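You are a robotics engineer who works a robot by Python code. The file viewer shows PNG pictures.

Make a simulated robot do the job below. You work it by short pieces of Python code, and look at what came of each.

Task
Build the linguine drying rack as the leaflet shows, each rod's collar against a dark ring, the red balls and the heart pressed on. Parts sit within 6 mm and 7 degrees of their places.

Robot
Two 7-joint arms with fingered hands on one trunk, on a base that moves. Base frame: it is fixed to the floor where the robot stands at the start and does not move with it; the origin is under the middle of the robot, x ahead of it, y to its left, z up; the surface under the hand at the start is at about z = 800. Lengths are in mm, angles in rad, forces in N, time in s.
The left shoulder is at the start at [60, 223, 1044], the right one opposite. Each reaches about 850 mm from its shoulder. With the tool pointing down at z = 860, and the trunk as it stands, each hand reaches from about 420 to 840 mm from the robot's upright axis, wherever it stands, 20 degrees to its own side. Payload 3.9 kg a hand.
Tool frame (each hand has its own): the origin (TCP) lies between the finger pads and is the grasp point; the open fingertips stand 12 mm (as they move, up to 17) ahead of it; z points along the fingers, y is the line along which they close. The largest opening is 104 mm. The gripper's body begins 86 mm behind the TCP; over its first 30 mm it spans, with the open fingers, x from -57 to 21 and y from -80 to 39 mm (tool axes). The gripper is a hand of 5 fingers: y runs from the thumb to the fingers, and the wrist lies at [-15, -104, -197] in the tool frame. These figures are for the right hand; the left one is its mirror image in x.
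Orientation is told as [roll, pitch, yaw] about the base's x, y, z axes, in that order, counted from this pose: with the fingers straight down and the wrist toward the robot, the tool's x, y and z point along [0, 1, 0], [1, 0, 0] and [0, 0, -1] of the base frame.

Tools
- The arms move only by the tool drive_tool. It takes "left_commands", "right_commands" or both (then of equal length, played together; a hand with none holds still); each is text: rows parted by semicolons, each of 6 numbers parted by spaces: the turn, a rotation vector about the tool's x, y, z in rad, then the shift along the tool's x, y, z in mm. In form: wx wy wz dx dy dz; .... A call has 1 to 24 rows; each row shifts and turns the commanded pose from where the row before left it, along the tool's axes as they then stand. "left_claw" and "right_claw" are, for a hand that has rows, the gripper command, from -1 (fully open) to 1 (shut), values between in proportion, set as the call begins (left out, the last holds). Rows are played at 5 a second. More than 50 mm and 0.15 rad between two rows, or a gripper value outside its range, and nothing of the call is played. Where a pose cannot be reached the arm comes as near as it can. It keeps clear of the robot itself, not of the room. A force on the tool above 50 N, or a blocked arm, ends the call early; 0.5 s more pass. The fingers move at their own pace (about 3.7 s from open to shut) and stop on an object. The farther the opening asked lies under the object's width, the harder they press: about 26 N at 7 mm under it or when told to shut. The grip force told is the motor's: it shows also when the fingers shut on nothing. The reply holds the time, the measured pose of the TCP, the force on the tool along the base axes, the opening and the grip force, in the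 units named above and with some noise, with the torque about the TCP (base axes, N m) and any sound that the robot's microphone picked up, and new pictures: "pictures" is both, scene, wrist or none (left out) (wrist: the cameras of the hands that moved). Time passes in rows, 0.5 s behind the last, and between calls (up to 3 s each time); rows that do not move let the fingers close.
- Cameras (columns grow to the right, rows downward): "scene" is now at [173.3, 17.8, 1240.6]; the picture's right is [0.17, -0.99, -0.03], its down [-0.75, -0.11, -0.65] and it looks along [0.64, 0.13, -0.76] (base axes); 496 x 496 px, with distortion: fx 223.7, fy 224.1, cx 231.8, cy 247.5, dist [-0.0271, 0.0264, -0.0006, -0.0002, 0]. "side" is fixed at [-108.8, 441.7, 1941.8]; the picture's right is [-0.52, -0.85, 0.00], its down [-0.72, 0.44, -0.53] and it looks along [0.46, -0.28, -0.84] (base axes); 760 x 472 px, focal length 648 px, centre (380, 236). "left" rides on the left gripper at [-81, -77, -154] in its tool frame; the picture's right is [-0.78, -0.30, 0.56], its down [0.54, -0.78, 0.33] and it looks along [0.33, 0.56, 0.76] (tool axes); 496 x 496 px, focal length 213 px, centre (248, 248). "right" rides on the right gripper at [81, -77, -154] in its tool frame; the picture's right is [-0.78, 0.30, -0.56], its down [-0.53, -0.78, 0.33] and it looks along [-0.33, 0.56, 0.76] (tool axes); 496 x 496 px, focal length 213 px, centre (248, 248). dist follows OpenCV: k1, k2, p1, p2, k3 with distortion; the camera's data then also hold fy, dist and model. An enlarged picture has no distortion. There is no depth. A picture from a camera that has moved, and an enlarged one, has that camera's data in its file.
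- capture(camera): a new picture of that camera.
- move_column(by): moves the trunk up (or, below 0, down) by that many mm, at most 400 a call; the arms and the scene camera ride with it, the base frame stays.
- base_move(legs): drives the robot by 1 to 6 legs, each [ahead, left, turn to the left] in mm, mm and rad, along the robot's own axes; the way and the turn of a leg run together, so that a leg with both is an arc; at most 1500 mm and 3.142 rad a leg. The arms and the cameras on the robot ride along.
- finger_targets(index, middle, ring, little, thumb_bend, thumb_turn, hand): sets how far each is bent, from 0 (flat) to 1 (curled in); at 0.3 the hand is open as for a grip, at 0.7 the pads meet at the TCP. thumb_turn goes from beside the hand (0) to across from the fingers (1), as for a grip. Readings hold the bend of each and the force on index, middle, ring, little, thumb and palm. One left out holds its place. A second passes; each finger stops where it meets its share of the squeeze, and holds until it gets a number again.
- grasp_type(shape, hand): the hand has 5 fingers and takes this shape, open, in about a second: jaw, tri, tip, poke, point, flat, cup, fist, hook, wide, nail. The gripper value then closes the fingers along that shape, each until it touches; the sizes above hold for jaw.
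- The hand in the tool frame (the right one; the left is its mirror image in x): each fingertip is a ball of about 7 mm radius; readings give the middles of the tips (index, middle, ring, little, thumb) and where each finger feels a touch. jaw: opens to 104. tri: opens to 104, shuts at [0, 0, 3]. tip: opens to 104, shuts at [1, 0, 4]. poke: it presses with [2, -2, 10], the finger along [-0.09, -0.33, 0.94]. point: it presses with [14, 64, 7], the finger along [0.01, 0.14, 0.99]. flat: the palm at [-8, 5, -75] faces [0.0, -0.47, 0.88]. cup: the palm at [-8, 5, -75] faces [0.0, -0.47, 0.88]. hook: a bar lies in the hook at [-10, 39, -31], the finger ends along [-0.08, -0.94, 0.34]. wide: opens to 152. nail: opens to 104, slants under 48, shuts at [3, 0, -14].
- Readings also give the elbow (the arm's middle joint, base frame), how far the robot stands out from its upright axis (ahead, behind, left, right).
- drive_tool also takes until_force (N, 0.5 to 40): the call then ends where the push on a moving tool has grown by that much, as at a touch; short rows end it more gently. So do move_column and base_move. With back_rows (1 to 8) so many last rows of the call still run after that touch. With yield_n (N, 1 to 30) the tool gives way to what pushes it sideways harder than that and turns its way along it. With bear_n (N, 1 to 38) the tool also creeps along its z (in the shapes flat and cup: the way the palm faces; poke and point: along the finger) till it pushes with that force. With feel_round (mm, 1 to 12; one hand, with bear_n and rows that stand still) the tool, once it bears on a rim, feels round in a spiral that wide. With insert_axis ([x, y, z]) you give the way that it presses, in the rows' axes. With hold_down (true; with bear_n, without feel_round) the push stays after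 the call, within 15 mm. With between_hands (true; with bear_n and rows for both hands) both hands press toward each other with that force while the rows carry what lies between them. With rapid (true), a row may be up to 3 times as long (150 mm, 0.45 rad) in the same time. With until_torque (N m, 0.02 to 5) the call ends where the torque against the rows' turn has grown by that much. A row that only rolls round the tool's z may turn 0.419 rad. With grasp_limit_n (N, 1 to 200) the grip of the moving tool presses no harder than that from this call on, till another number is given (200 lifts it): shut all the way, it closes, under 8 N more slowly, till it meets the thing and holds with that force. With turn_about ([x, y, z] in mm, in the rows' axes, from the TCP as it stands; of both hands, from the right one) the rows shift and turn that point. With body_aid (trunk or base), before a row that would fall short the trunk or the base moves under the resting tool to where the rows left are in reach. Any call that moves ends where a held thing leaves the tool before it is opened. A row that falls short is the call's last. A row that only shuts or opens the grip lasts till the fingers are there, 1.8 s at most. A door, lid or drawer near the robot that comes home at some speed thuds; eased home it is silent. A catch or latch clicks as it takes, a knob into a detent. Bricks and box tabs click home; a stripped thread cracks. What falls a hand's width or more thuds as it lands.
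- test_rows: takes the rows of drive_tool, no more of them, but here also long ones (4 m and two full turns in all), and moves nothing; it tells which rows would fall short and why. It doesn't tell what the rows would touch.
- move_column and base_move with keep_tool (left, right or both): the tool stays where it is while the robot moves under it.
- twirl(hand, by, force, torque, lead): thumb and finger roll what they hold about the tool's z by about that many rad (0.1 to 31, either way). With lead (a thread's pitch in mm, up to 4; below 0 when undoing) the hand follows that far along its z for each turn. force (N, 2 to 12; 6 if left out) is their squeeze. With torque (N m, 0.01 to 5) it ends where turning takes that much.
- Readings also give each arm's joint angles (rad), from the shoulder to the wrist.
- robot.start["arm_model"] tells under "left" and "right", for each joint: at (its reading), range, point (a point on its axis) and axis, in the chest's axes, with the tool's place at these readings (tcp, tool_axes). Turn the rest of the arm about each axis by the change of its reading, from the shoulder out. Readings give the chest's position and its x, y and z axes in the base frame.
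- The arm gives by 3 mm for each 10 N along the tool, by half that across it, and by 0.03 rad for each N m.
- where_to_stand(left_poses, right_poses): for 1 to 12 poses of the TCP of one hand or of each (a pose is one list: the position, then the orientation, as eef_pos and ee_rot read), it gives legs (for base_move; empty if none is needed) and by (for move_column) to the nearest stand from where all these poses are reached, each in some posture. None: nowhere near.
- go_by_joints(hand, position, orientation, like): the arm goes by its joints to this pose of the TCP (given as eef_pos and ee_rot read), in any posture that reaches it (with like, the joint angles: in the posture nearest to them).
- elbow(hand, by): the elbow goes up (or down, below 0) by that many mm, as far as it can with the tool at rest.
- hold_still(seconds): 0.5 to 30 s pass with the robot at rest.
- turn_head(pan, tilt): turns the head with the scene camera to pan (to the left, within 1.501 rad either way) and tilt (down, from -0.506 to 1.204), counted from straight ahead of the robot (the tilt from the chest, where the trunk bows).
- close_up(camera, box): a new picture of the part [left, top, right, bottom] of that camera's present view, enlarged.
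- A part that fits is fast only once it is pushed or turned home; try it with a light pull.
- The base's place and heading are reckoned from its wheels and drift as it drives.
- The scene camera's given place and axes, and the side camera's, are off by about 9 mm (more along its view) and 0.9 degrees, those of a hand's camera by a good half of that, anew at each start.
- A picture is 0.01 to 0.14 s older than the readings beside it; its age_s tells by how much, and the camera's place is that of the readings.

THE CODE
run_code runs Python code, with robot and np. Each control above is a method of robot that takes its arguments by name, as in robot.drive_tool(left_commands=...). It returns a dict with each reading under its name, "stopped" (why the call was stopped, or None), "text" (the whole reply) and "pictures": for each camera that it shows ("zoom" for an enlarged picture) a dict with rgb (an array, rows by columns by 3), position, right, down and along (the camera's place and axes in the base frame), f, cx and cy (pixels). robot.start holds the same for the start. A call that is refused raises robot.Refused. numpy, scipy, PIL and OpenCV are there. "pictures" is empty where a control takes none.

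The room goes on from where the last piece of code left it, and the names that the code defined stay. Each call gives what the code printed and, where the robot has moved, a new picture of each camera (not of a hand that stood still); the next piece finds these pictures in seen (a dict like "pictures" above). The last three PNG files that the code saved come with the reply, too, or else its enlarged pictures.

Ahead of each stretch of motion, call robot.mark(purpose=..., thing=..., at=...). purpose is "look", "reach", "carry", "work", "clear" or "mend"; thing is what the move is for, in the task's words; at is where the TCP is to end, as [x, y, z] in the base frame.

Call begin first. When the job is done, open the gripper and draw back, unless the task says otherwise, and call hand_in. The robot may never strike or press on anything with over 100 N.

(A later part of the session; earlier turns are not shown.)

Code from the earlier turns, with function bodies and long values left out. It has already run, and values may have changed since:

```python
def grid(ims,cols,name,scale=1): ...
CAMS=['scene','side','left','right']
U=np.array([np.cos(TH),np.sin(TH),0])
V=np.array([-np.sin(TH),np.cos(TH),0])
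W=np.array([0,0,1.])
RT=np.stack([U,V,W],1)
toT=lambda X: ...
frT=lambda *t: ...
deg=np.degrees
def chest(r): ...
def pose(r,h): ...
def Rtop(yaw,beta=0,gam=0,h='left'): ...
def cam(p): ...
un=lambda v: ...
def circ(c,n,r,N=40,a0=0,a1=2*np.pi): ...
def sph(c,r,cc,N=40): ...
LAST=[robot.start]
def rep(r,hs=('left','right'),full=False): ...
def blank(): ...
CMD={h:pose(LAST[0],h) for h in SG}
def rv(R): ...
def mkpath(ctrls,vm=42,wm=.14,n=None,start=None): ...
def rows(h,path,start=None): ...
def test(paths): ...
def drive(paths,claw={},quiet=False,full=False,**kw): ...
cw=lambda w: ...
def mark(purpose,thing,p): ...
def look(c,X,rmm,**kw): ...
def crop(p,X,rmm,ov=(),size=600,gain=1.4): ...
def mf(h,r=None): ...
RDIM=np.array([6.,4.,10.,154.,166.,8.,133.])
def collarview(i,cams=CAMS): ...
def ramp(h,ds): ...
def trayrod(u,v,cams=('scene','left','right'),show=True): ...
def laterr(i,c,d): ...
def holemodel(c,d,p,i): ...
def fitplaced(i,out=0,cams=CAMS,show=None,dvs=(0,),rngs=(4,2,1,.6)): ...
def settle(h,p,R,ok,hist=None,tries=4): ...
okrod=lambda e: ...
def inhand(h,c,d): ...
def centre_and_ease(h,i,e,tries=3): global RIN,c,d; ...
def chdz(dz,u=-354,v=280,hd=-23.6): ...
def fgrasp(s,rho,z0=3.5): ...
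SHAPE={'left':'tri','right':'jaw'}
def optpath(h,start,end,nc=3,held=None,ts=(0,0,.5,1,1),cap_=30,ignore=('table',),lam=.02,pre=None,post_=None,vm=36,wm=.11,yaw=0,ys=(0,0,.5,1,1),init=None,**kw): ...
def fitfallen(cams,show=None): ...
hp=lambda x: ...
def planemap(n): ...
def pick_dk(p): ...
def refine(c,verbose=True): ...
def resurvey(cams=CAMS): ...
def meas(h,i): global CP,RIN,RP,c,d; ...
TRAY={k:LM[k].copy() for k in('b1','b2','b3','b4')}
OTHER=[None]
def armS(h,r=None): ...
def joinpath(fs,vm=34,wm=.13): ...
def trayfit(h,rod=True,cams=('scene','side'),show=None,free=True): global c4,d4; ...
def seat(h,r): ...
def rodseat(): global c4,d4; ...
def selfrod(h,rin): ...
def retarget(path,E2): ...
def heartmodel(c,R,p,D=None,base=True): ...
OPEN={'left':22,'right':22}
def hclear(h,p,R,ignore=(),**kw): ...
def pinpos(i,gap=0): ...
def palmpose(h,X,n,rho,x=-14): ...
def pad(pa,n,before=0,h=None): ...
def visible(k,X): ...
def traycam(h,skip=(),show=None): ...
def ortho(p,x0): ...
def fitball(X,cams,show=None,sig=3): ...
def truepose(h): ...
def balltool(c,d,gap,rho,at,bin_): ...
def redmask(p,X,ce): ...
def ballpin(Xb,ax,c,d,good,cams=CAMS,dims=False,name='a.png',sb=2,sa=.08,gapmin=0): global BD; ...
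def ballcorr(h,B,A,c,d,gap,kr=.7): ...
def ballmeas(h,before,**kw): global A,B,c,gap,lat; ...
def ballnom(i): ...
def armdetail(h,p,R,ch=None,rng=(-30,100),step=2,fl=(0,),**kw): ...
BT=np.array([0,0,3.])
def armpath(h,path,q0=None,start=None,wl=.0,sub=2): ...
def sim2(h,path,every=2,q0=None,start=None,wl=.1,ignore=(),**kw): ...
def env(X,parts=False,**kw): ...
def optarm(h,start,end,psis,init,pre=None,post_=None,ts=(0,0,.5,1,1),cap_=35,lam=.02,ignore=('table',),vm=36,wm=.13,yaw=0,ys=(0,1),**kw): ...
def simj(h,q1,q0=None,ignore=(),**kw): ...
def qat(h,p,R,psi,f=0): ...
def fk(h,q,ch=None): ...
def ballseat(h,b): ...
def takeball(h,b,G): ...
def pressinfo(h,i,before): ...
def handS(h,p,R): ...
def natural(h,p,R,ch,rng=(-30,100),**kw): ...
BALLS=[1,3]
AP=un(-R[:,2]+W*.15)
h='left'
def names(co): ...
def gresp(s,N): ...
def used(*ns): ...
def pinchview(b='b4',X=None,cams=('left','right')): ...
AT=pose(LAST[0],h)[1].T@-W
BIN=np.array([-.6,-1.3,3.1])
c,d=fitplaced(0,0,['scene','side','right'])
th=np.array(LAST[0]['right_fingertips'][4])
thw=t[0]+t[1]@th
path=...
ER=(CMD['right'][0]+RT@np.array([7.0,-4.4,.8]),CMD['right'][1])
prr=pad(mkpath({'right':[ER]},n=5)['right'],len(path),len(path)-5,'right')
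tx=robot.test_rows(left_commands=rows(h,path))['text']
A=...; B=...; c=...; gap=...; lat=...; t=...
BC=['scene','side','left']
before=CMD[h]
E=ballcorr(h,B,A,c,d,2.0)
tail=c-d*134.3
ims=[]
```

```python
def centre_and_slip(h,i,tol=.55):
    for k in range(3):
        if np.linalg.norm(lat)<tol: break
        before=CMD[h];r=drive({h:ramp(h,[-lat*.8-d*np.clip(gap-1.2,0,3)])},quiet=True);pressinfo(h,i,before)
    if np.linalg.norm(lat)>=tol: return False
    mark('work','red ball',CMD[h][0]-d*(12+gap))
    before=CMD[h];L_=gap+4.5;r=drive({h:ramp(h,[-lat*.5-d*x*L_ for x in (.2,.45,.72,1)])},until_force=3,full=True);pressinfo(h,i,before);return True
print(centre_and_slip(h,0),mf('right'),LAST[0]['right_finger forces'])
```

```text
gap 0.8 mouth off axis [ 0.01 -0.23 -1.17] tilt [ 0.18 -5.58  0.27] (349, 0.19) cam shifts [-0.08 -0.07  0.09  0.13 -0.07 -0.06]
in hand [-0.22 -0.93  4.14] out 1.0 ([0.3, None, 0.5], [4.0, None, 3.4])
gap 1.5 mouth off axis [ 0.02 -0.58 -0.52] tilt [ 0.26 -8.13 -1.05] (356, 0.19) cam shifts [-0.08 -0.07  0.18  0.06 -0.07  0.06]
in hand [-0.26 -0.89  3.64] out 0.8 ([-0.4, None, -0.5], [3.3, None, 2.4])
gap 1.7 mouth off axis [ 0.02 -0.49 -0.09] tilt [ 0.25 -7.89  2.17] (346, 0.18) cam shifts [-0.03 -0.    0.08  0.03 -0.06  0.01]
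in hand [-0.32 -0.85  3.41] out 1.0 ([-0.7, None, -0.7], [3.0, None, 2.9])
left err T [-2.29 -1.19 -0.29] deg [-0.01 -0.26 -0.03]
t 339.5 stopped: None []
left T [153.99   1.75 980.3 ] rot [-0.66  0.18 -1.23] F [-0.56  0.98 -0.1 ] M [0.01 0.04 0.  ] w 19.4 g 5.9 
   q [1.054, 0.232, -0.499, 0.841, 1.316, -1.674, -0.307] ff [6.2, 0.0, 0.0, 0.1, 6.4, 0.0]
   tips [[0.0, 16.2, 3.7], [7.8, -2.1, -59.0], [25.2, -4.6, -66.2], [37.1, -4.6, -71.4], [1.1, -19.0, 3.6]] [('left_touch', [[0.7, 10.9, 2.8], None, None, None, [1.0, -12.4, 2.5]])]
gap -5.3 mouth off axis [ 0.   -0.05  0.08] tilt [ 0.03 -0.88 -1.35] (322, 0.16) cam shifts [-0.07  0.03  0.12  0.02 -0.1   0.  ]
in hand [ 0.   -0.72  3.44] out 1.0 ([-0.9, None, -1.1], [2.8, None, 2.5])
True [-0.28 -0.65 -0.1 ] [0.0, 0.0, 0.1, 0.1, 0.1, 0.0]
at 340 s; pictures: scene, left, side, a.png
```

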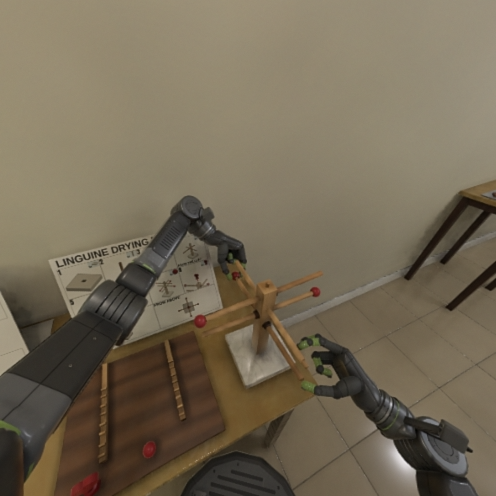

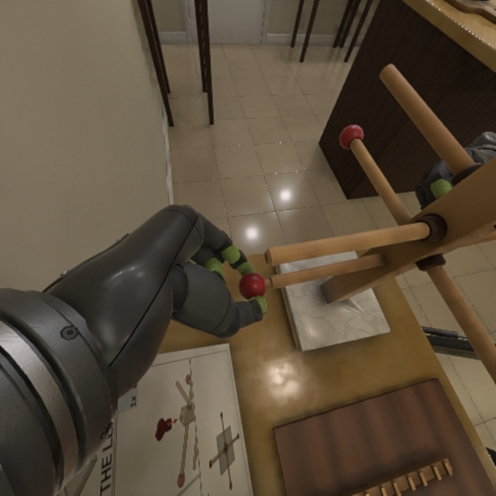

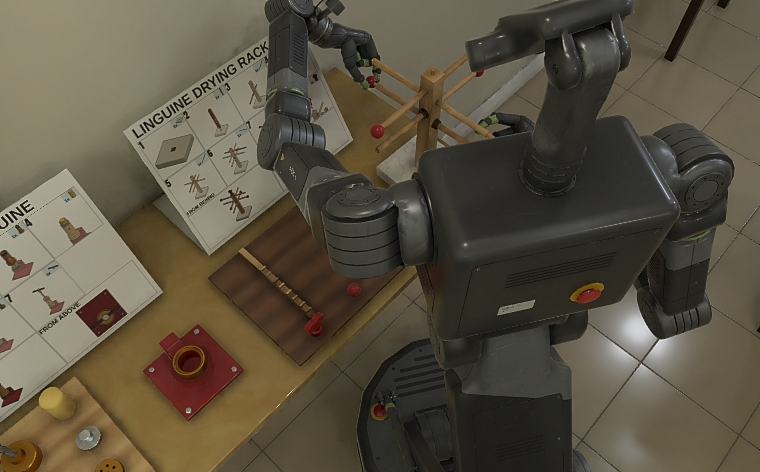

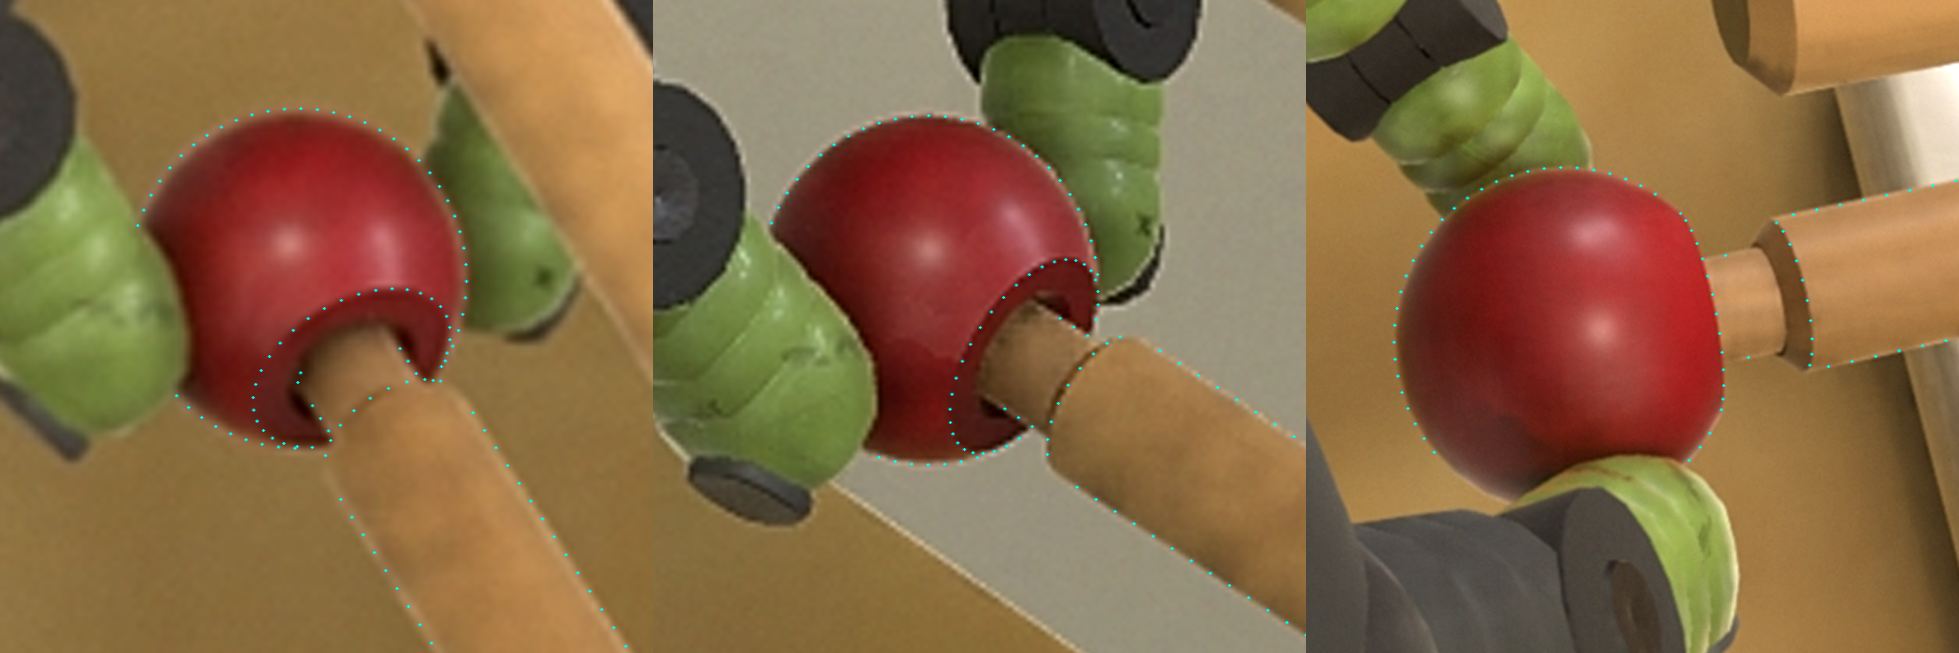

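```python
before=CMD[h];oh='right'
r=drive({h:ramp(h,[-d*x for x in (1.7,3.6,5.2,6.2)])},until_force=3,full=True);print('back F',mf(oh),r[oh+'_finger forces'],seat(h,r))
if not r['stopped']:
    r=drive({h:ramp(h,[-d*x for x in (.3,1.2,2.4,3.6,4.8,6,7.2,8.2)])},claw={h:1},grasp_limit_n=16,until_force=8,full=True);print('back F',mf(oh),r[oh+'_finger forces'],r[oh+'_touch'],seat(h,r))
def views(X,cams,rmm=25,name='a.png',ov=()):
    grid([crop(look(k,X,rmm+4),X,rmm,list(ov),size=min(650,1960//len(cams)),gain=1.8) for k in cams],len(cams),name)
views(ballnom(0)[0]-d*6,BC)
```

```text
left err T [-1.37 -0.6   1.51] deg [-0.01 -0.26 -0.03]
t 340.6 stopped: None []
left T [148.71   2.13 982.1 ] rot [-0.66  0.18 -1.23] F [0.46 0.19 0.3 ] M [-0.02  0.01 -0.04] w 19.4 g 6.0 
   q [1.035, 0.237, -0.496, 0.885, 1.318, -1.677, -0.281] ff [6.3, 0.0, 0.0, 0.0, 6.3, 0.0]
   tips [[0.0, 16.2, 3.7], [7.8, -2.1, -59.0], [25.2, -4.6, -66.2], [37.1, -4.6, -71.4], [1.1, -19.0, 3.6]] [('left_touch', [[0.0, 10.9, 2.8], None, None, None, [0.3, -13.0, 4.0]])]
back F [ 1.37  0.46 -0.3 ] [0.0, 0.0, 0.0, 0.1, 0.1, 0.0] ([-0.9, None, 0.4], [2.8, None, 4.0])
left err T [0.61 0.41 0.41] deg [ 0.05 -0.37  0.07]
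t 342.9 stopped: None ['heard: snap']
left T [142.49   2.88 981.  ] rot [-0.66  0.18 -1.23] F [ 4.27 -1.05  1.  ] M [-0.   -0.01  0.01] w 18.6 g 15.4 
   q [1.012, 0.244, -0.494, 0.941, 1.318, -1.677, -0.25] ff [15.1, 0.0, 0.1, 0.0, 14.6, 0.1]
   tips [[0.0, 16.2, 3.7], [7.8, -2.1, -59.0], [24.6, -4.4, -65.3], [37.2, -4.3, -69.6], [1.2, -16.4, 2.9]] [('left_touch', [[0.0, 12.3, 3.4], None, None, None, [0.6, -11.4, 3.3]])]
back F [-3.06 -0.21  0.1 ] [0.1, 0.1, 0.0, 0.1, 4.0, 0.0] [None, None, None, None, [-1.1, -32.9, 6.2]] ([-0.3, None, 0.4], [3.4, None, 3.3])
at 343 s; pictures: scene, left, side, a.png
```

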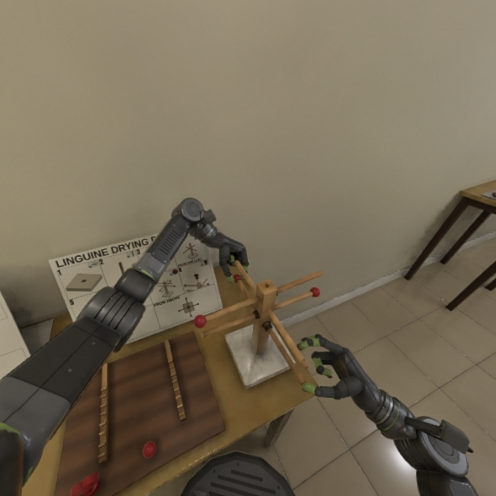

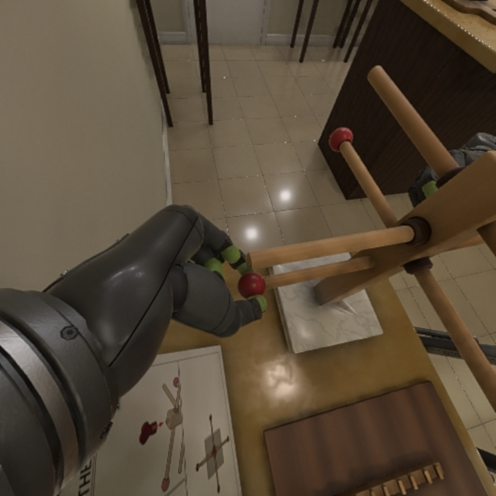

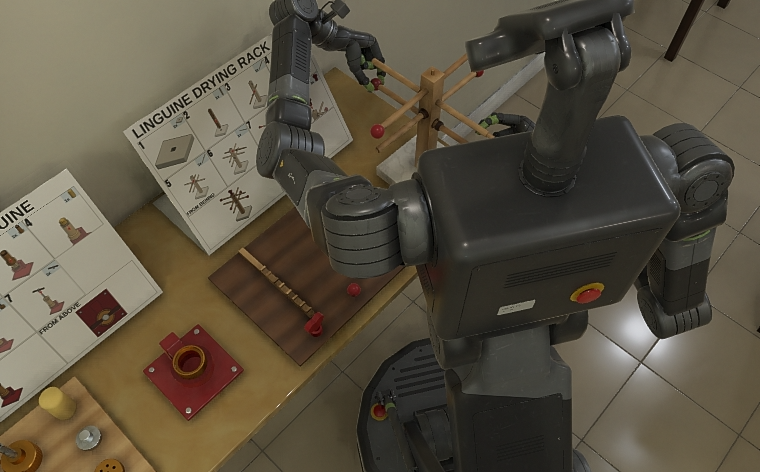

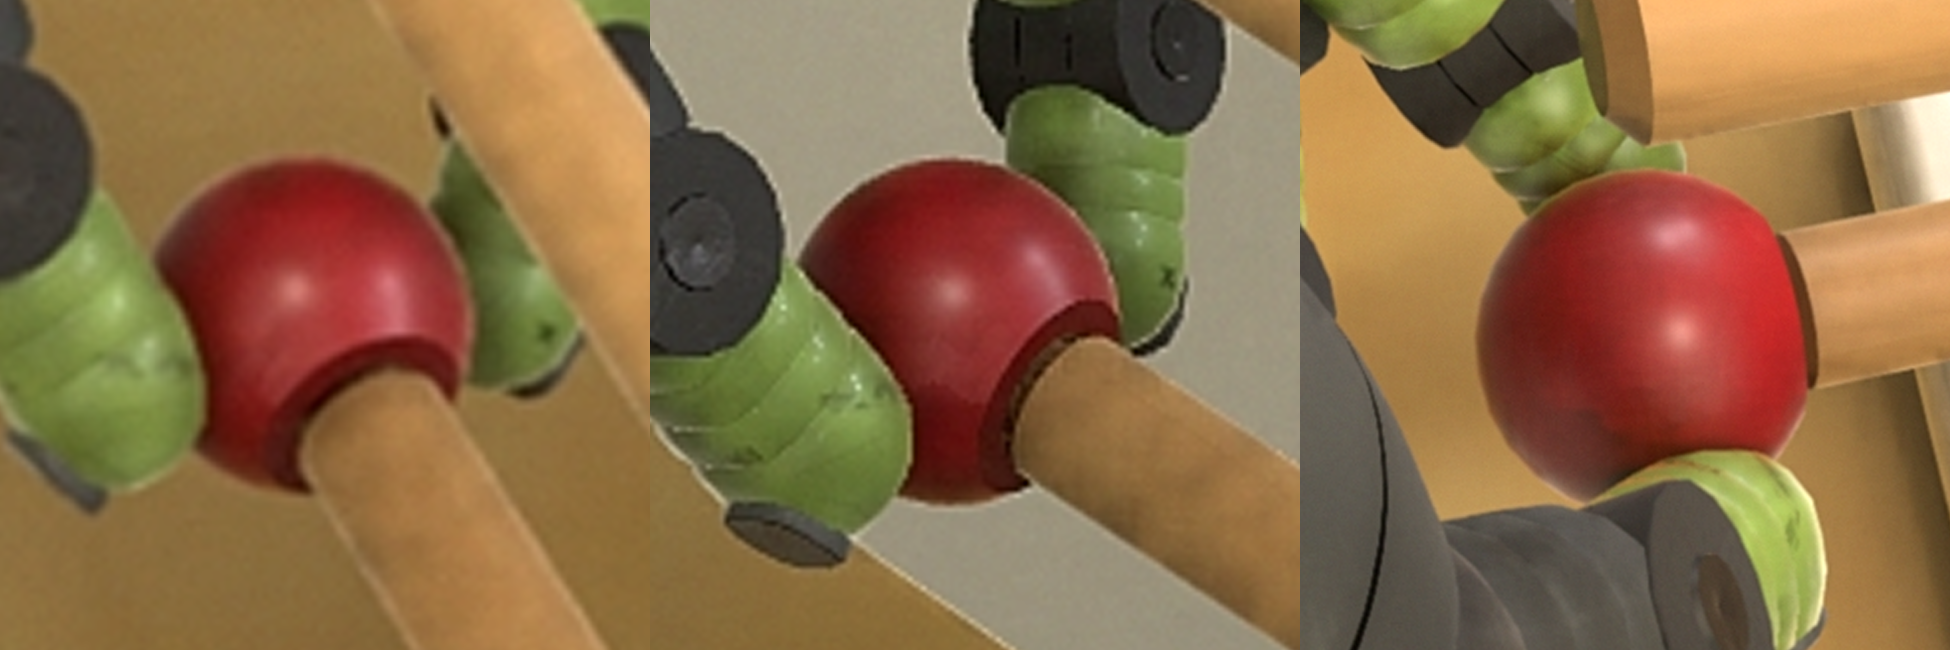

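```python
GOOD={k:refine(k,False) for k in BC};bn,dn=ballnom(0)
B=fitball(bn+V*3-U*3,BC);off=B-bn;print('off nominal',off@RT)
mv=-off+W*(off@W)*.5+dn*(2.3+2.6);print(mv@RT);mark('work','red ball',CMD[h][0]+mv)
r=drive({h:ramp(h,[mv*x for x in (.3,.6,.85,1,1,1,1)]),oh:ramp(oh,[-dn*x for x in (2,5,8,10,10,10,10)])},full=True);print('F',mf(h),mf(oh),seat(h,r))
GOOD={k:refine(k,False) for k in CAMS}
B=fitball(bn,BC);print('off nominal',(B-bn)@RT)
collarview(0)
```

```text
ball [141.23   4.08 979.7 ] (158, 0.2)
off nominal [-6.63  2.74  1.62]
[11.53 -2.7  -0.81]
left err T [-3.56  1.22 -0.29] deg [-0.02 -0.21 -0.13]
right err T [ 0.74 -0.47 -0.77] deg [ 0.05 -0.09  0.12]
t 345.2 stopped: None []
left T [149.85   1.   979.5 ] rot [-0.66  0.18 -1.23] F [-4.09 -0.55 -0.6 ] M [ 0.01  0.02 -0.03] w 18.6 g 15.4 
   q [1.051, 0.225, -0.499, 0.848, 1.314, -1.674, -0.3] ff [15.1, 0.0, 0.0, 0.0, 15.0, 0.0]
   tips [[-1.4, 15.9, 3.7], [7.8, -2.1, -59.0], [25.5, -4.9, -65.7], [37.6, -4.6, -70.5], [-1.3, -17.5, 2.9]] [('left_touch', [[0.1, 12.5, 3.2], None, None, None, [-0.9, -13.3, 3.2]])]
right T [-141.21  -24.33  986.7 ] rot [ 1.63 -0.25 -0.21] F [ 0.26 -0.17 -1.1 ] M [ 0.01 -0.    0.01] w 54.8 g 0.1 
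   q [-0.318, 0.237, 0.049, 1.958, 2.007, -1.014, -0.22] ff [0.0, 0.0, 0.1, 0.1, 0.0, 0.1]
   tips [[9.2, 33.7, 3.4], [-8.2, 34.5, 4.1], [-24.6, -6.6, -55.8], [-35.9, -8.5, -60.3], [0.7, -35.4, 3.8]] []
F [-3.7  -0.01 -0.26] [-0.32 -0.13 -0.01] ([-0.5, None, 0.3], [3.2, None, 3.2])
ball [148.03   1.2  979.34] (159, 0.22)
off nominal [ 0.17 -0.13  1.25]
at 345 s; pictures: scene, right, left, side, a.png
```

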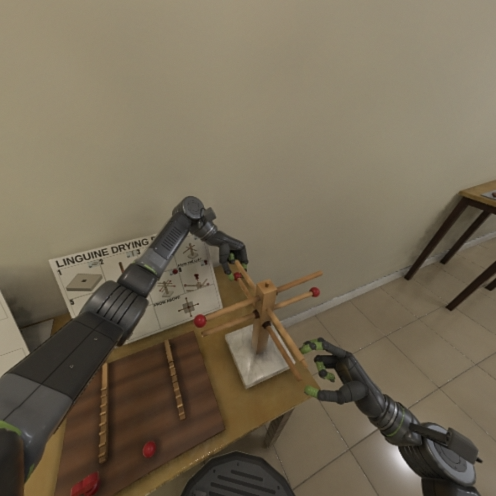

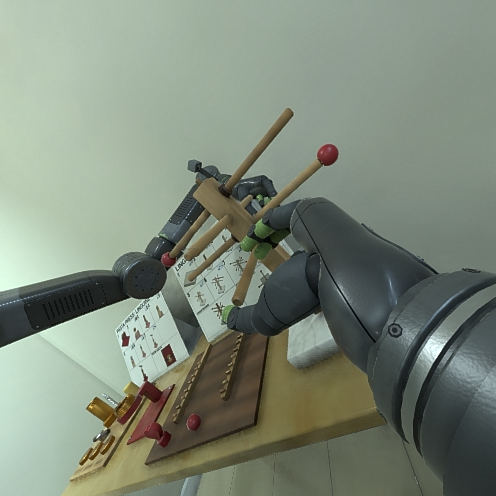

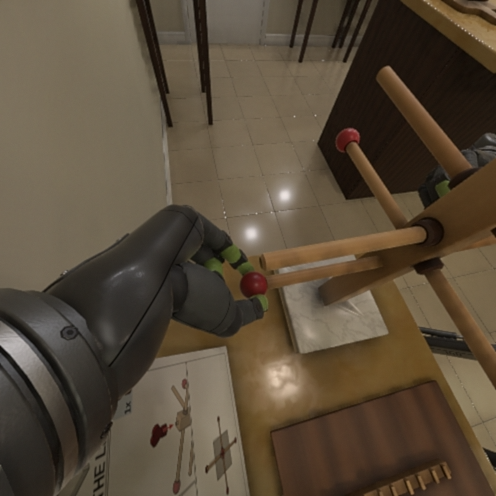

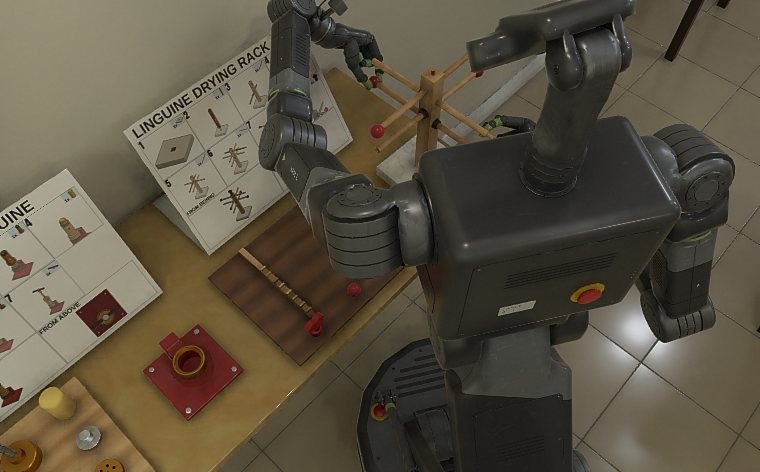

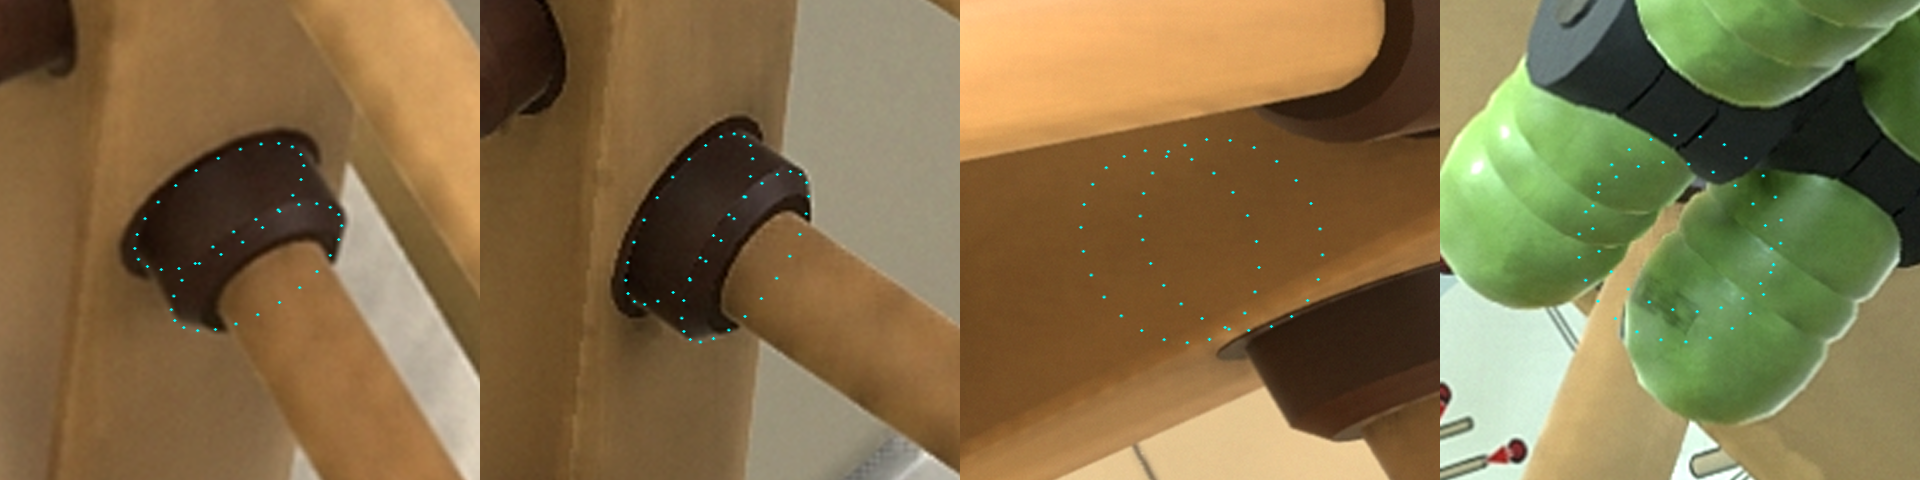

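```python
BALLS=[0,1,3];ch=chest(LAST[0]);c,d=fitplaced(2,0,CAMS);print(toT(c+d*166),toT(c-d*134.3))
SHAPE['right']='tip';OTHER[0]=None;Rc=CMD['right'][1];PK=[]
for be in (-50,-35,-20,0,20,35,50):
    ga=0;OPEN['right']=34;pk=[]
    for yaw in range(-60,151,10):
        R=Rtop(yaw,be,ga,'right');p=TRAY['b2']-R@BT;hc=hclear('right',p,R,ignore=('b2','table'),balls=BALLS);o=natural('right',p,R,ch,rng=(-10,80),balls=BALLS)
        if o and o[0][0]>15 and hc[0]>8: pk.append((yaw,round(hc[0]),o[0],R))
    OPEN['right']=19;at=R.T@-W;pc=[]
    for rho in range(-180,180,10):
        E=balltool(c,d,10,rho,at,BT);hc=hclear('right',*E,ignore=('rod3',),balls=BALLS);o=natural('right',*E,ch,rng=(-10,90),balls=BALLS)
        if o and o[0][0]>20 and hc[0]>12: pc.append((rho,round(hc[0]),o[0],E[1]))
    cand=[]
    for a_ in pk:
        for b_ in pc:
            t1=np.linalg.norm(deg(rv(a_[3]@Rc.T)));t2=np.linalg.norm(deg(rv(b_[3]@a_[3].T)));cand.append((min(a_[2][0],60)+min(b_[2][0],60)-.25*(t1+t2),a_[:3],b_[:3],round(t1),round(t2)))
    if cand: x_=max(cand,key=lambda x:x[0]);print(be,at.round(2),round(x_[0]),*x_[1:])
SHAPE['right']='tri';OPEN['right']=55;blank()
```

```text
rod 3 out 0.6 centre [-0.25 -0.35] tip off [1.11 0.14] (440, 0.12)
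[-149.21   -2.33 1037.84] [ 151.04    2.71 1037.59]
-35 [-0.57  0.    0.82] 64 (30, 12, (45, 30, array([ 0.42,  0.05, -1.31,  1.67,  0.79, -0.95,  0.36]))) (70, 38, (62, 15, array([-0.3 ,  0.13,  0.18,  2.1 ,  2.14, -1.37, -1.7 ]))) 76 90
-20 [-0.34  0.    0.94] 38 (50, 35, (34, 35, array([ 0.53, -0.05, -1.38,  1.62,  0.83, -1.1 ,  0.06]))) (70, 38, (51, 15, array([-0.46,  0.09,  0.15,  2.17,  2.19, -1.2 , -1.97]))) 96 94
0 [0. 0. 1.] 10 (90, 30, (26, 40, array([ 0.63, -0.15, -1.44,  1.54,  0.99, -1.21, -0.66]))) (140, 41, (41, 10, array([-0.57,  0.01,  0.14,  2.24,  2.13, -1.15, -2.49]))) 129 100
20 [0.34 0.   0.94] 29 (110, 38, (35, 40, array([ 0.6 , -0.06, -1.47,  1.66,  0.96, -1.12, -1.1 ]))) (-140, 41, (56, 85, array([ 0.18,  1.01, -1.32,  2.14, -2.45, -1.05,  1.7 ]))) 145 104
35 [0.57 0.   0.82] 47 (110, 37, (47, 35, array([ 0.48,  0.06, -1.47,  1.78,  0.76, -0.94, -1.23]))) (170, 40, (61, 30, array([-0.43,  0.32, -0.01,  2.11,  2.21, -1.22,  2.55]))) 149 90
50 [0.77 0.   0.64] 56 (120, 33, (58, 40, array([ 0.49,  0.16, -1.51,  1.77,  0.96, -0.69, -1.65]))) (150, 25, (75, 25, array([-0.27,  0.29,  0.04,  2.01,  2.08, -1.49,  2.33]))) 157 90
at 345 s; pictures: z.png
```

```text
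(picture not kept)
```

```python
SHAPE['right']='tip';OPEN['right']=34
for be,yaw in ((-30,35),(-30,45),(-35,42)):
    R=Rtop(yaw,be,0,'right');p=TRAY['b2']-R@BT;X,r_=handS('right',p,R);print(be,yaw,hclear('right',p,R,ignore=('b2','table')),(env(X,parts=True)['table']-r_)[:-2].min());armdetail('right',p,R,rng=(0,70),balls=BALLS)
R=Rtop(42,-32,0,'right');GR=(TRAY['b2']-R@BT,R);APR=un(-R[:,2]+W*.5);PRR=(GR[0]+APR*26,R)
for init in ([(-230,0,1000),(-240,150,1000),(-150,290,930)],[(-200,-40,1090),(-180,150,1120),(-150,300,980)]):
    pr=optarm('right',CMD['right'],PRR,[20,35,35,30,30],[frT(np.array(x,float)) for x in init],pre=RT@np.array([-30,-15,0.]),post_=APR*55,balls=BALLS,ts=(0,0,.5,1,1),cap_=32)
    print(len(pr));sim2('right',pr+[GR],wl=.3,balls=BALLS,ignore=('table','b2'))
```

```text
-30 35 (np.float64(17.754629624437317), 'rail') 8.60277576734677
  psi 0 [ 0.1  -0.14 -0.96  1.66  0.58 -1.27 -0.06] jm 0.26 rod2 71 self -30 [-393.   53.  924.]
  psi 10 [ 0.21 -0.08 -1.07  1.66  0.65 -1.19  0.06] jm 0.32 rod2 71 self -7 [-377.   19.  927.]
  psi 20 [ 0.32 -0.03 -1.19  1.66  0.71 -1.11  0.17] jm 0.38 rod1 67 self 24 [-358.  -13.  935.]
  psi 30 [ 0.44  0.01 -1.31  1.66  0.77 -1.02  0.28] jm 0.41 rod1 51 self 55 [-337.  -42.  948.]
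  psi 40 [ 0.56  0.04 -1.44  1.66  0.82 -0.92  0.4 ] jm 0.44 rod1 35 self 82 [-313.  -66.  966.]
  psi 50 [ 0.68  0.05 -1.57  1.66  0.86 -0.82  0.51] jm 0.45 rod1 20 self 106 [-289.  -85.  988.]
  psi 60 [ 0.81  0.04 -1.69  1.66  0.88 -0.72  0.64] jm 0.44 rod1 9 self 110 [-264.  -99. 1013.]
  psi 70 [ 0.93  0.02 -1.82  1.66  0.88 -0.61  0.78] jm 0.42 rod3 -3 self 110 [-239. -107. 1041.]
-30 45 (np.float64(25.385955299629096), 'rail') 8.60277576734677
  psi 0 [ 0.15 -0.2  -0.93  1.57  0.67 -1.37 -0.24] jm 0.20 rod2 45 self -32 [-371.   59.  931.]
  psi 10 [ 0.25 -0.13 -1.04  1.57  0.77 -1.28 -0.14] jm 0.27 rod2 45 self -4 [-356.   26.  933.]
  psi 20 [ 0.35 -0.08 -1.15  1.57  0.85 -1.19 -0.04] jm 0.32 rod2 45 self 29 [-339.   -5.  941.]
  psi 30 [ 0.47 -0.04 -1.28  1.57  0.94 -1.09  0.04] jm 0.36 rod1 39 self 61 [-320.  -33.  953.]
  psi 40 [ 0.58 -0.01 -1.4   1.57  1.01 -0.98  0.13] jm 0.39 rod1 22 self 89 [-299.  -57.  971.]
  psi 50 [ 0.7   0.   -1.53  1.57  1.08 -0.87  0.21] jm 0.40 rod1 9 self 114 [-277.  -76.  992.]
  psi 60 [ 0.82 -0.   -1.66  1.57  1.15 -0.76  0.28] jm 0.40 rod1 -1 self 133 [-254.  -90. 1017.]
  psi 70 [ 0.93 -0.02 -1.78  1.57  1.21 -0.64  0.36] jm 0.38 rod3 -15 self 133 [-232.  -98. 1044.]
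-35 42 (np.float64(21.202041951240787), 'rail') 8.087168812896834
  psi 0 [ 0.15 -0.19 -0.9   1.55  0.74 -1.34 -0.2 ] jm 0.22 rod2 46 self -29 [-373.   56.  929.]
  psi 10 [ 0.24 -0.12 -1.01  1.55  0.83 -1.25 -0.11] jm 0.28 rod2 46 self -1 [-360.   22.  932.]
  psi 20 [ 0.35 -0.06 -1.13  1.55  0.92 -1.15 -0.02] jm 0.34 rod2 46 self 30 [-344.   -9.  939.]
  psi 30 [ 0.46 -0.02 -1.26  1.55  1.   -1.05  0.06] jm 0.38 rod1 35 self 61 [-325.  -37.  952.]
  psi 40 [ 0.57  0.01 -1.39  1.55  1.08 -0.94  0.14] jm 0.41 rod1 19 self 89 [-305.  -61.  968.]
  psi 50 [ 0.69  0.02 -1.52  1.55  1.16 -0.83  0.21] jm 0.42 rod1 4 self 114 [-283.  -80.  989.]
  psi 60 [ 0.8   0.02 -1.65  1.55  1.23 -0.71  0.28] jm 0.42 rod1 -6 self 135 [-260.  -94. 1013.]
  psi 70 [ 0.92  0.   -1.78  1.55  1.3  -0.59  0.34] jm 0.41 rod3 -11 self 140 [-238. -103. 1040.]
ctrl [[-437.0, 48.0, 1084.0], [82.0, 224.0, 786.0], [-389.0, 193.0, 957.0]]
16
0 [-159.  -24.  990.] [-0.36  0.25  0.08  1.99  2.02 -1.03 -0.22] psi 26 jm 0.53 arm table 183 self 121 hand rod1 23 
2 [-213.   15.  993.] [-0.51  0.3   0.12  2.14  2.   -1.11 -0.27] psi 35 jm 0.37 arm rod1 215 self 122 hand rod3 34 
4 [-216.   79.  968.] [-0.5   0.32 -0.04  2.2   1.78 -1.12 -0.31] psi 29 jm 0.31 arm rod1 177 self 84 hand rod1 30 
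6 [-200.  137.  938.] [-0.38  0.3  -0.27  2.2   1.48 -1.15 -0.26] psi 17 jm 0.31 arm rod1 116 self 52 hand rod1 41 
8 [-186.  187.  915.] [-0.24  0.24 -0.48  2.19  1.19 -1.23 -0.17] psi 8 jm 0.33 arm rod1 62 self 25 hand rod1 57 
10 [-172.  232.  901.] [-0.09  0.13 -0.7   2.13  0.93 -1.35 -0.07] psi 4 jm 0.38 arm rod3 29 self -4 hand rod3 29 
12 [-132.  278.  884.] [ 0.13 -0.02 -0.9   1.92  0.78 -1.42 -0.01] psi 6 jm 0.38 arm rod3 54 self -9 hand rail 58 
14 [-92. 305. 854.] [ 0.27 -0.12 -1.    1.66  0.78 -1.34 -0.04] psi 11 jm 0.28 arm rod2 40 self 3 hand rail 33 
16 [-96. 316. 821.] [ 0.27 -0.1  -1.07  1.58  0.8  -1.22 -0.06] psi 14 jm 0.30 arm rod2 50 self 8 hand rail 22 
ctrl [[-228.0, -93.0, 1358.0], [109.0, 269.0, 951.0], [-371.0, 202.0, 1072.0]]
18
0 [-152.  -29. 1000.] [-0.33  0.27  0.07  2.    2.02 -1.01 -0.18] psi 26 jm 0.51 arm table 185 self 123 hand rod1 22 
2 [-159.  -23. 1068.] [-0.27  0.41  0.08  2.2   1.95 -0.96  0.06] psi 32 jm 0.31 arm rod3 195 self 150 hand rod3 30 
4 [-143.   30. 1106.] [-0.05  0.49 -0.1   2.33  1.73 -0.95  0.31] psi 33 jm 0.18 arm rod3 157 self 148 hand rod3 29 
6 [-133.   98. 1093.] [ 0.13  0.45 -0.36  2.36  1.48 -1.02  0.41] psi 30 jm 0.15 arm rod3 108 self 125 hand rod3 30 
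8 [-136.  159. 1058.] [ 0.23  0.38 -0.6   2.35  1.27 -1.12  0.43] psi 28 jm 0.16 arm rod3 66 self 100 hand rod3 42 
10 [-146.  211. 1013.] [ 0.29  0.29 -0.81  2.3   1.1  -1.22  0.41] psi 26 jm 0.22 arm rod3 41 self 73 hand rod3 41 
12 [-146.  255.  958.] [ 0.35  0.18 -1.01  2.15  0.96 -1.28  0.34] psi 25 jm 0.36 arm rod3 32 self 53 hand rod3 43 
14 [-119.  286.  901.] [ 0.42  0.06 -1.14  1.9   0.92 -1.25  0.23] psi 27 jm 0.47 arm rod3 34 self 58 hand rod3 71 
16 [-91. 306. 855.] [ 0.47 -0.02 -1.21  1.66  0.93 -1.16  0.13] psi 29 jm 0.38 arm rod1 31 self 64 hand rail 34 
18 [-96. 316. 821.] [ 0.45 -0.02 -1.27  1.58  0.93 -1.06  0.09] psi 29 jm 0.38 arm rod1 40 self 59 hand rail 22
at 345 s; pictures: none, as the robot has not moved
```

```python
R=Rtop(36,-31,0,'right');GR=(TRAY['b2']-R@BT,R);APR=un(-R[:,2]*.5+W);PRR=(GR[0]+APR*24,R);OPEN['right']=90
pr=optarm('right',CMD['right'],PRR,[20,35,35,30,30],[frT(np.array(x,float)) for x in [(-170,0,1200),(-170,200,1050)]],pre=RT@np.array([-25,-30,25.]),post_=APR*55-U*10,balls=BALLS,ts=(0,0,.5,1,1),cap_=30,lam=.04)
print(len(pr));sim2('right',pr[:8],wl=.3,balls=BALLS,ignore=('table','b2'),every=1);OPEN['right']=36;sim2('right',pr+[GR],wl=.3,balls=BALLS,ignore=('table','b2'))
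RL=CMD['left'][1];tail=c-d*134.3;OPEN['left']=36;itl=np.array([-.3,25.3,3.8]);EL=(tail-d*(7.3+5)-RL@itl-(truepose('left')[0]-pose(LAST[0],'left')[0]),RL);S0=(CMD['left'][0]-dn*3,RL)
pl=mkpath({'left':[(S0[0]+U*14+W*22,RL),(EL[0]+U*14-W*18-V*6,RL),EL]},start={'left':S0},n=8)['left'];sim2('left',pl,wl=.3,balls=BALLS,every=1,start=S0)
pl=[(CMD['left'][0]-dn*2,RL),S0,S0]+pl
n_=max(len(pl),len(pr));PA={'left':pad(pl,n_),'right':pad(pr,n_)}
test({'left':PA['left']+[EL],'right':PA['right']+[GR]})
```

```text
ctrl [[-52.0, 38.0, 1295.0], [-223.0, 166.0, 1012.0]]
17
0 [-145.  -29. 1004.] [-0.31  0.27  0.06  2.    2.   -1.   -0.16] psi 25 jm 0.51 arm table 183 self 122 hand rod1 33 
1 [-141.  -22. 1038.] [-0.26  0.33  0.04  2.11  1.93 -0.96 -0.02] psi 27 jm 0.41 arm rod1 182 self 131 hand rod3 28 
2 [-136.   -6. 1070.] [-0.18  0.4  -0.01  2.2   1.83 -0.94  0.12] psi 29 jm 0.31 arm rod3 168 self 139 hand rod3 27 
3 [-133.   19. 1092.] [-0.08  0.45 -0.08  2.28  1.71 -0.95  0.27] psi 30 jm 0.23 arm rod3 154 self 143 hand rod3 23 
4 [-132.   47. 1099.] [ 0.02  0.47 -0.18  2.33  1.6  -0.99  0.36] psi 31 jm 0.18 arm rod3 140 self 141 hand rod3 20 
5 [-133.   77. 1094.] [ 0.11  0.47 -0.28  2.36  1.5  -1.04  0.42] psi 31 jm 0.15 arm rod3 124 self 131 hand rod3 26 
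6 [-135.  108. 1079.] [ 0.17  0.44 -0.4   2.38  1.39 -1.1   0.45] psi 29 jm 0.14 arm rod3 104 self 118 hand rod3 27 
7 [-136.  137. 1059.] [ 0.22  0.4  -0.52  2.37  1.28 -1.16  0.45] psi 29 jm 0.14 arm rod3 82 self 106 hand rod3 32 
0 [-145.  -29. 1004.] [-0.31  0.27  0.06  2.    2.   -1.   -0.16] psi 25 jm 0.51 arm table 183 self 122 hand rod1 19 
2 [-136.   -6. 1070.] [-0.18  0.4  -0.01  2.2   1.83 -0.94  0.12] psi 29 jm 0.31 arm rod3 168 self 139 hand rod3 13 
4 [-132.   47. 1099.] [ 0.02  0.47 -0.18  2.33  1.6  -0.99  0.36] psi 31 jm 0.18 arm rod3 140 self 141 hand rod3 20 
6 [-135.  108. 1079.] [ 0.17  0.44 -0.4   2.38  1.39 -1.1   0.45] psi 29 jm 0.14 arm rod3 104 self 118 hand rod3 27 
8 [-136.  164. 1036.] [ 0.25  0.35 -0.64  2.35  1.17 -1.2   0.44] psi 27 jm 0.17 arm rod3 60 self 94 hand rod3 39 
10 [-133.  214.  984.] [ 0.3   0.26 -0.86  2.24  0.99 -1.24  0.4 ] psi 26 jm 0.27 arm rod3 29 self 71 hand rod3 30 
12 [-122.  259.  930.] [ 0.34  0.15 -1.04  2.07  0.86 -1.24  0.34] psi 24 jm 0.45 arm rod3 29 self 55 hand rod3 44 
14 [-103.  300.  874.] [ 0.39  0.03 -1.17  1.83  0.79 -1.19  0.28] psi 25 jm 0.43 arm rod1 49 self 49 hand rail 48 
16 [-94. 313. 844.] [ 0.41 -0.01 -1.23  1.7   0.79 -1.11  0.25] psi 27 jm 0.39 arm rod1 48 self 50 hand rail 28 
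17 [-97. 316. 821.] [ 0.4  -0.   -1.26  1.65  0.79 -1.05  0.21] psi 27 jm 0.40 arm rod1 53 self 45 hand rail 18 
0 [153.   0. 985.] [ 1.08  0.23 -0.53  0.81  1.34 -1.66 -0.31] psi 33 jm 0.34 arm leaf 49 self 231 hand ball1 5 
1 [159.   3. 995.] [ 1.11  0.25 -0.56  0.8   1.38 -1.67 -0.31] psi 35 jm 0.34 arm leaf 55 self 236 hand ball1 6 
2 [ 164.    7. 1004.] [ 1.13  0.27 -0.59  0.79  1.42 -1.67 -0.31] psi 37 jm 0.34 arm wall 52 self 241 hand ball1 10 
3 [ 167.   12. 1014.] [ 1.15  0.29 -0.62  0.8   1.46 -1.67 -0.3 ] psi 39 jm 0.33 arm wall 49 self 245 hand ball1 16 
4 [ 169.   18. 1024.] [ 1.16  0.32 -0.65  0.83  1.5  -1.68 -0.28] psi 41 jm 0.33 arm wall 47 self 249 hand rod3 15 
5 [ 167.   24. 1034.] [ 1.17  0.35 -0.68  0.87  1.54 -1.68 -0.25] psi 43 jm 0.33 arm wall 49 self 253 hand rod3 10 
6 [ 164.   27. 1040.] [ 1.18  0.37 -0.71  0.91  1.58 -1.67 -0.22] psi 45 jm 0.33 arm wall 51 self 256 hand rod3 5 
7 [ 162.   28. 1043.] [ 1.18  0.39 -0.74  0.93  1.61 -1.66 -0.21] psi 47 jm 0.35 arm wall 53 self 259 hand rod3 3 
every row is in reach
left fingertips at the last pose, as now bent (base frame): [[753.0, -51.0, 1038.0], [793.0, -26.0, 1085.0], [808.0, -17.0, 1080.0], [820.0, -11.0, 1077.0], [742.0, -19.0, 1045.0]]
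right fingertips at the last pose, as now bent (base frame): [[440.0, 208.0, 822.0], [452.0, 200.0, 813.0], [461.0, 139.0, 856.0], [470.0, 129.0, 854.0], [403.0, 150.0, 818.0]]
at 345 s; pictures: scene, side
```

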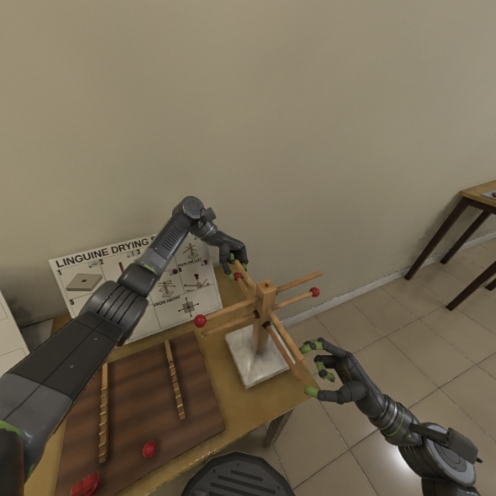

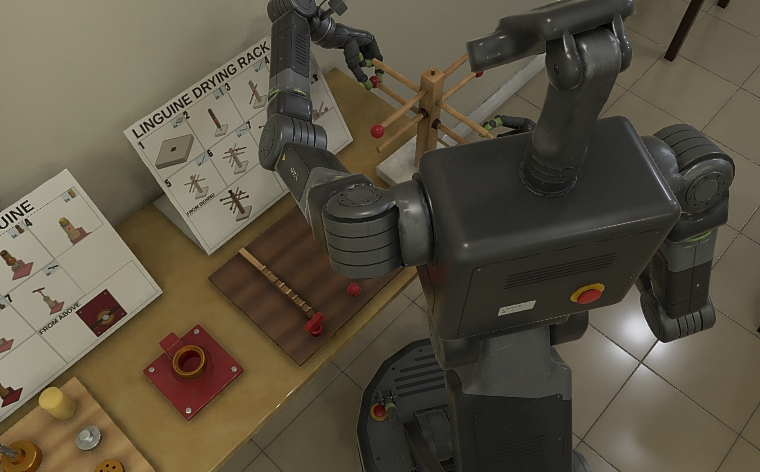

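```python
bump=lambda k,k0,s:np.exp(-.5*((k-k0)/s)**2)
PA['right']=[(p_+W*9*bump(k,4.5,2)-V*9*bump(k,1.5,1.3)-U*8*bump(k,10.5,2.2),R_) for k,(p_,R_) in enumerate(PA['right'][:-1])]+[PRR]
mark('reach','red ball',GR[0])
r=robot.grasp_type(shape='tip',hand='right');rep(r,['right'],True)
r=drive(PA,claw={'left':cw(36),'right':cw(34)},full=True);OPEN['left']=36;OPEN['right']=34
h='right';oh='left';traycam(h);t=truepose(h);print('ball in hand',(TRAY['b2']-t[0])@t[1],'true-cmd',(t[0]-CMD[h][0])@RT,deg(rv(t[1]@CMD[h][1].T))@RT,r['chest position'])
GOOD={k:refine(k,False) for k in ('scene','side','left')}
tips=t[0]+np.array(LAST[0]['right_fingertips'])[[0,4]]@t[1].T;ims=[]
for k in ('right','scene','side'):
    p=look(k,TRAY['b2']+APR*12,48);cc=cam(p)[0];ims.append(crop(p,TRAY['b2']+APR*12,45,[sph(TRAY['b2'],13,cc,40)[0],np.r_[sph(tips[0],7.3,cc,24)[0],sph(tips[1],7.3,cc,24)[0]]],size=650,gain=1.8))
grid(ims,3,'a.png')
t=truepose(oh);iw=t[0]+t[1]@np.array(LAST[0]['left_fingertips'][0]);print('index rel tail',(iw-tail)@RT);ims=[]
for k in ('left','scene','side'):
    p=look(k,tail-d*8,32);cc=cam(p)[0];ims.append(crop(p,tail-d*8,28,[circ(tail,d,4,24)[0],sph(iw,7.3,cc,24)[0]],size=650,gain=1.8))
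grid(ims,3,'b.png')
```

```text
t 346.1 stopped: None []
right T [-141.21  -24.33  986.8 ] rot [ 1.63 -0.25 -0.21] F [-0.18 -0.68 -0.7 ] M [-0.03 -0.01  0.  ] w 102.7 g 0.0 
   q [-0.319, 0.237, 0.049, 1.958, 2.005, -1.014, -0.22] ff [0.1, 0.0, 0.1, 0.1, 0.0, 0.1]
   tips [[0.7, 57.3, 2.1], [-8.6, -3.5, -42.6], [-24.6, -6.6, -55.8], [-35.9, -8.5, -60.3], [-0.2, -59.4, 2.2]] []
left err T [-2.69  1.42 -1.01] deg [-0.02 -0.15  0.05]
right err T [-0.16 -0.28  0.53] deg [-0.   -0.    0.12]
t 350.8 stopped: None []
left T [ 159.74   29.19 1042.2 ] rot [-0.66  0.18 -1.23] F [ 0.04 -0.63  0.7 ] M [-0.01 -0.02  0.03] w 34.3 g 0.1 
   q [1.093, 0.293, -0.452, 0.974, 1.356, -1.792, -0.192] ff [0.0, 0.0, 0.0, 0.1, 0.0, 0.0]
   tips [[-0.5, 26.5, 4.2], [8.6, -5.0, -47.0], [24.6, -7.0, -54.8], [36.5, -7.9, -61.7], [-0.2, -25.6, 2.8]] []
right T [-94.29 312.58 844.8 ] rot [0.54 0.   0.89] F [ 0.21 -0.37  0.4 ] M [ 0.01 -0.01  0.01] w 34.9 g 0.1 
   q [0.38, -0.009, -1.208, 1.719, 0.775, -1.136, 0.225] ff [0.0, 0.0, 0.0, 0.0, 0.1, 0.0]
   tips [[0.3, 24.2, 4.0], [-8.1, -3.9, -47.5], [-25.6, -6.9, -54.8], [-35.7, -8.1, -62.0], [-0.8, -25.2, 2.4]] []
['b2', 'heart'] dk [ 1.43 -0.26 -0.86] [-0.91 -0.14  0.28] (133, 0.06)
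ball in hand [-7.77  0.09 26.38] true-cmd [ 0.58 -0.98  0.42] [ 0.04 -0.01  0.02] [183.9, 24.2, 1243.9]
index rel tail [ 9.34  0.51 -2.14]
at 351 s; pictures: scene, right, left, side, a.png, b.png
```

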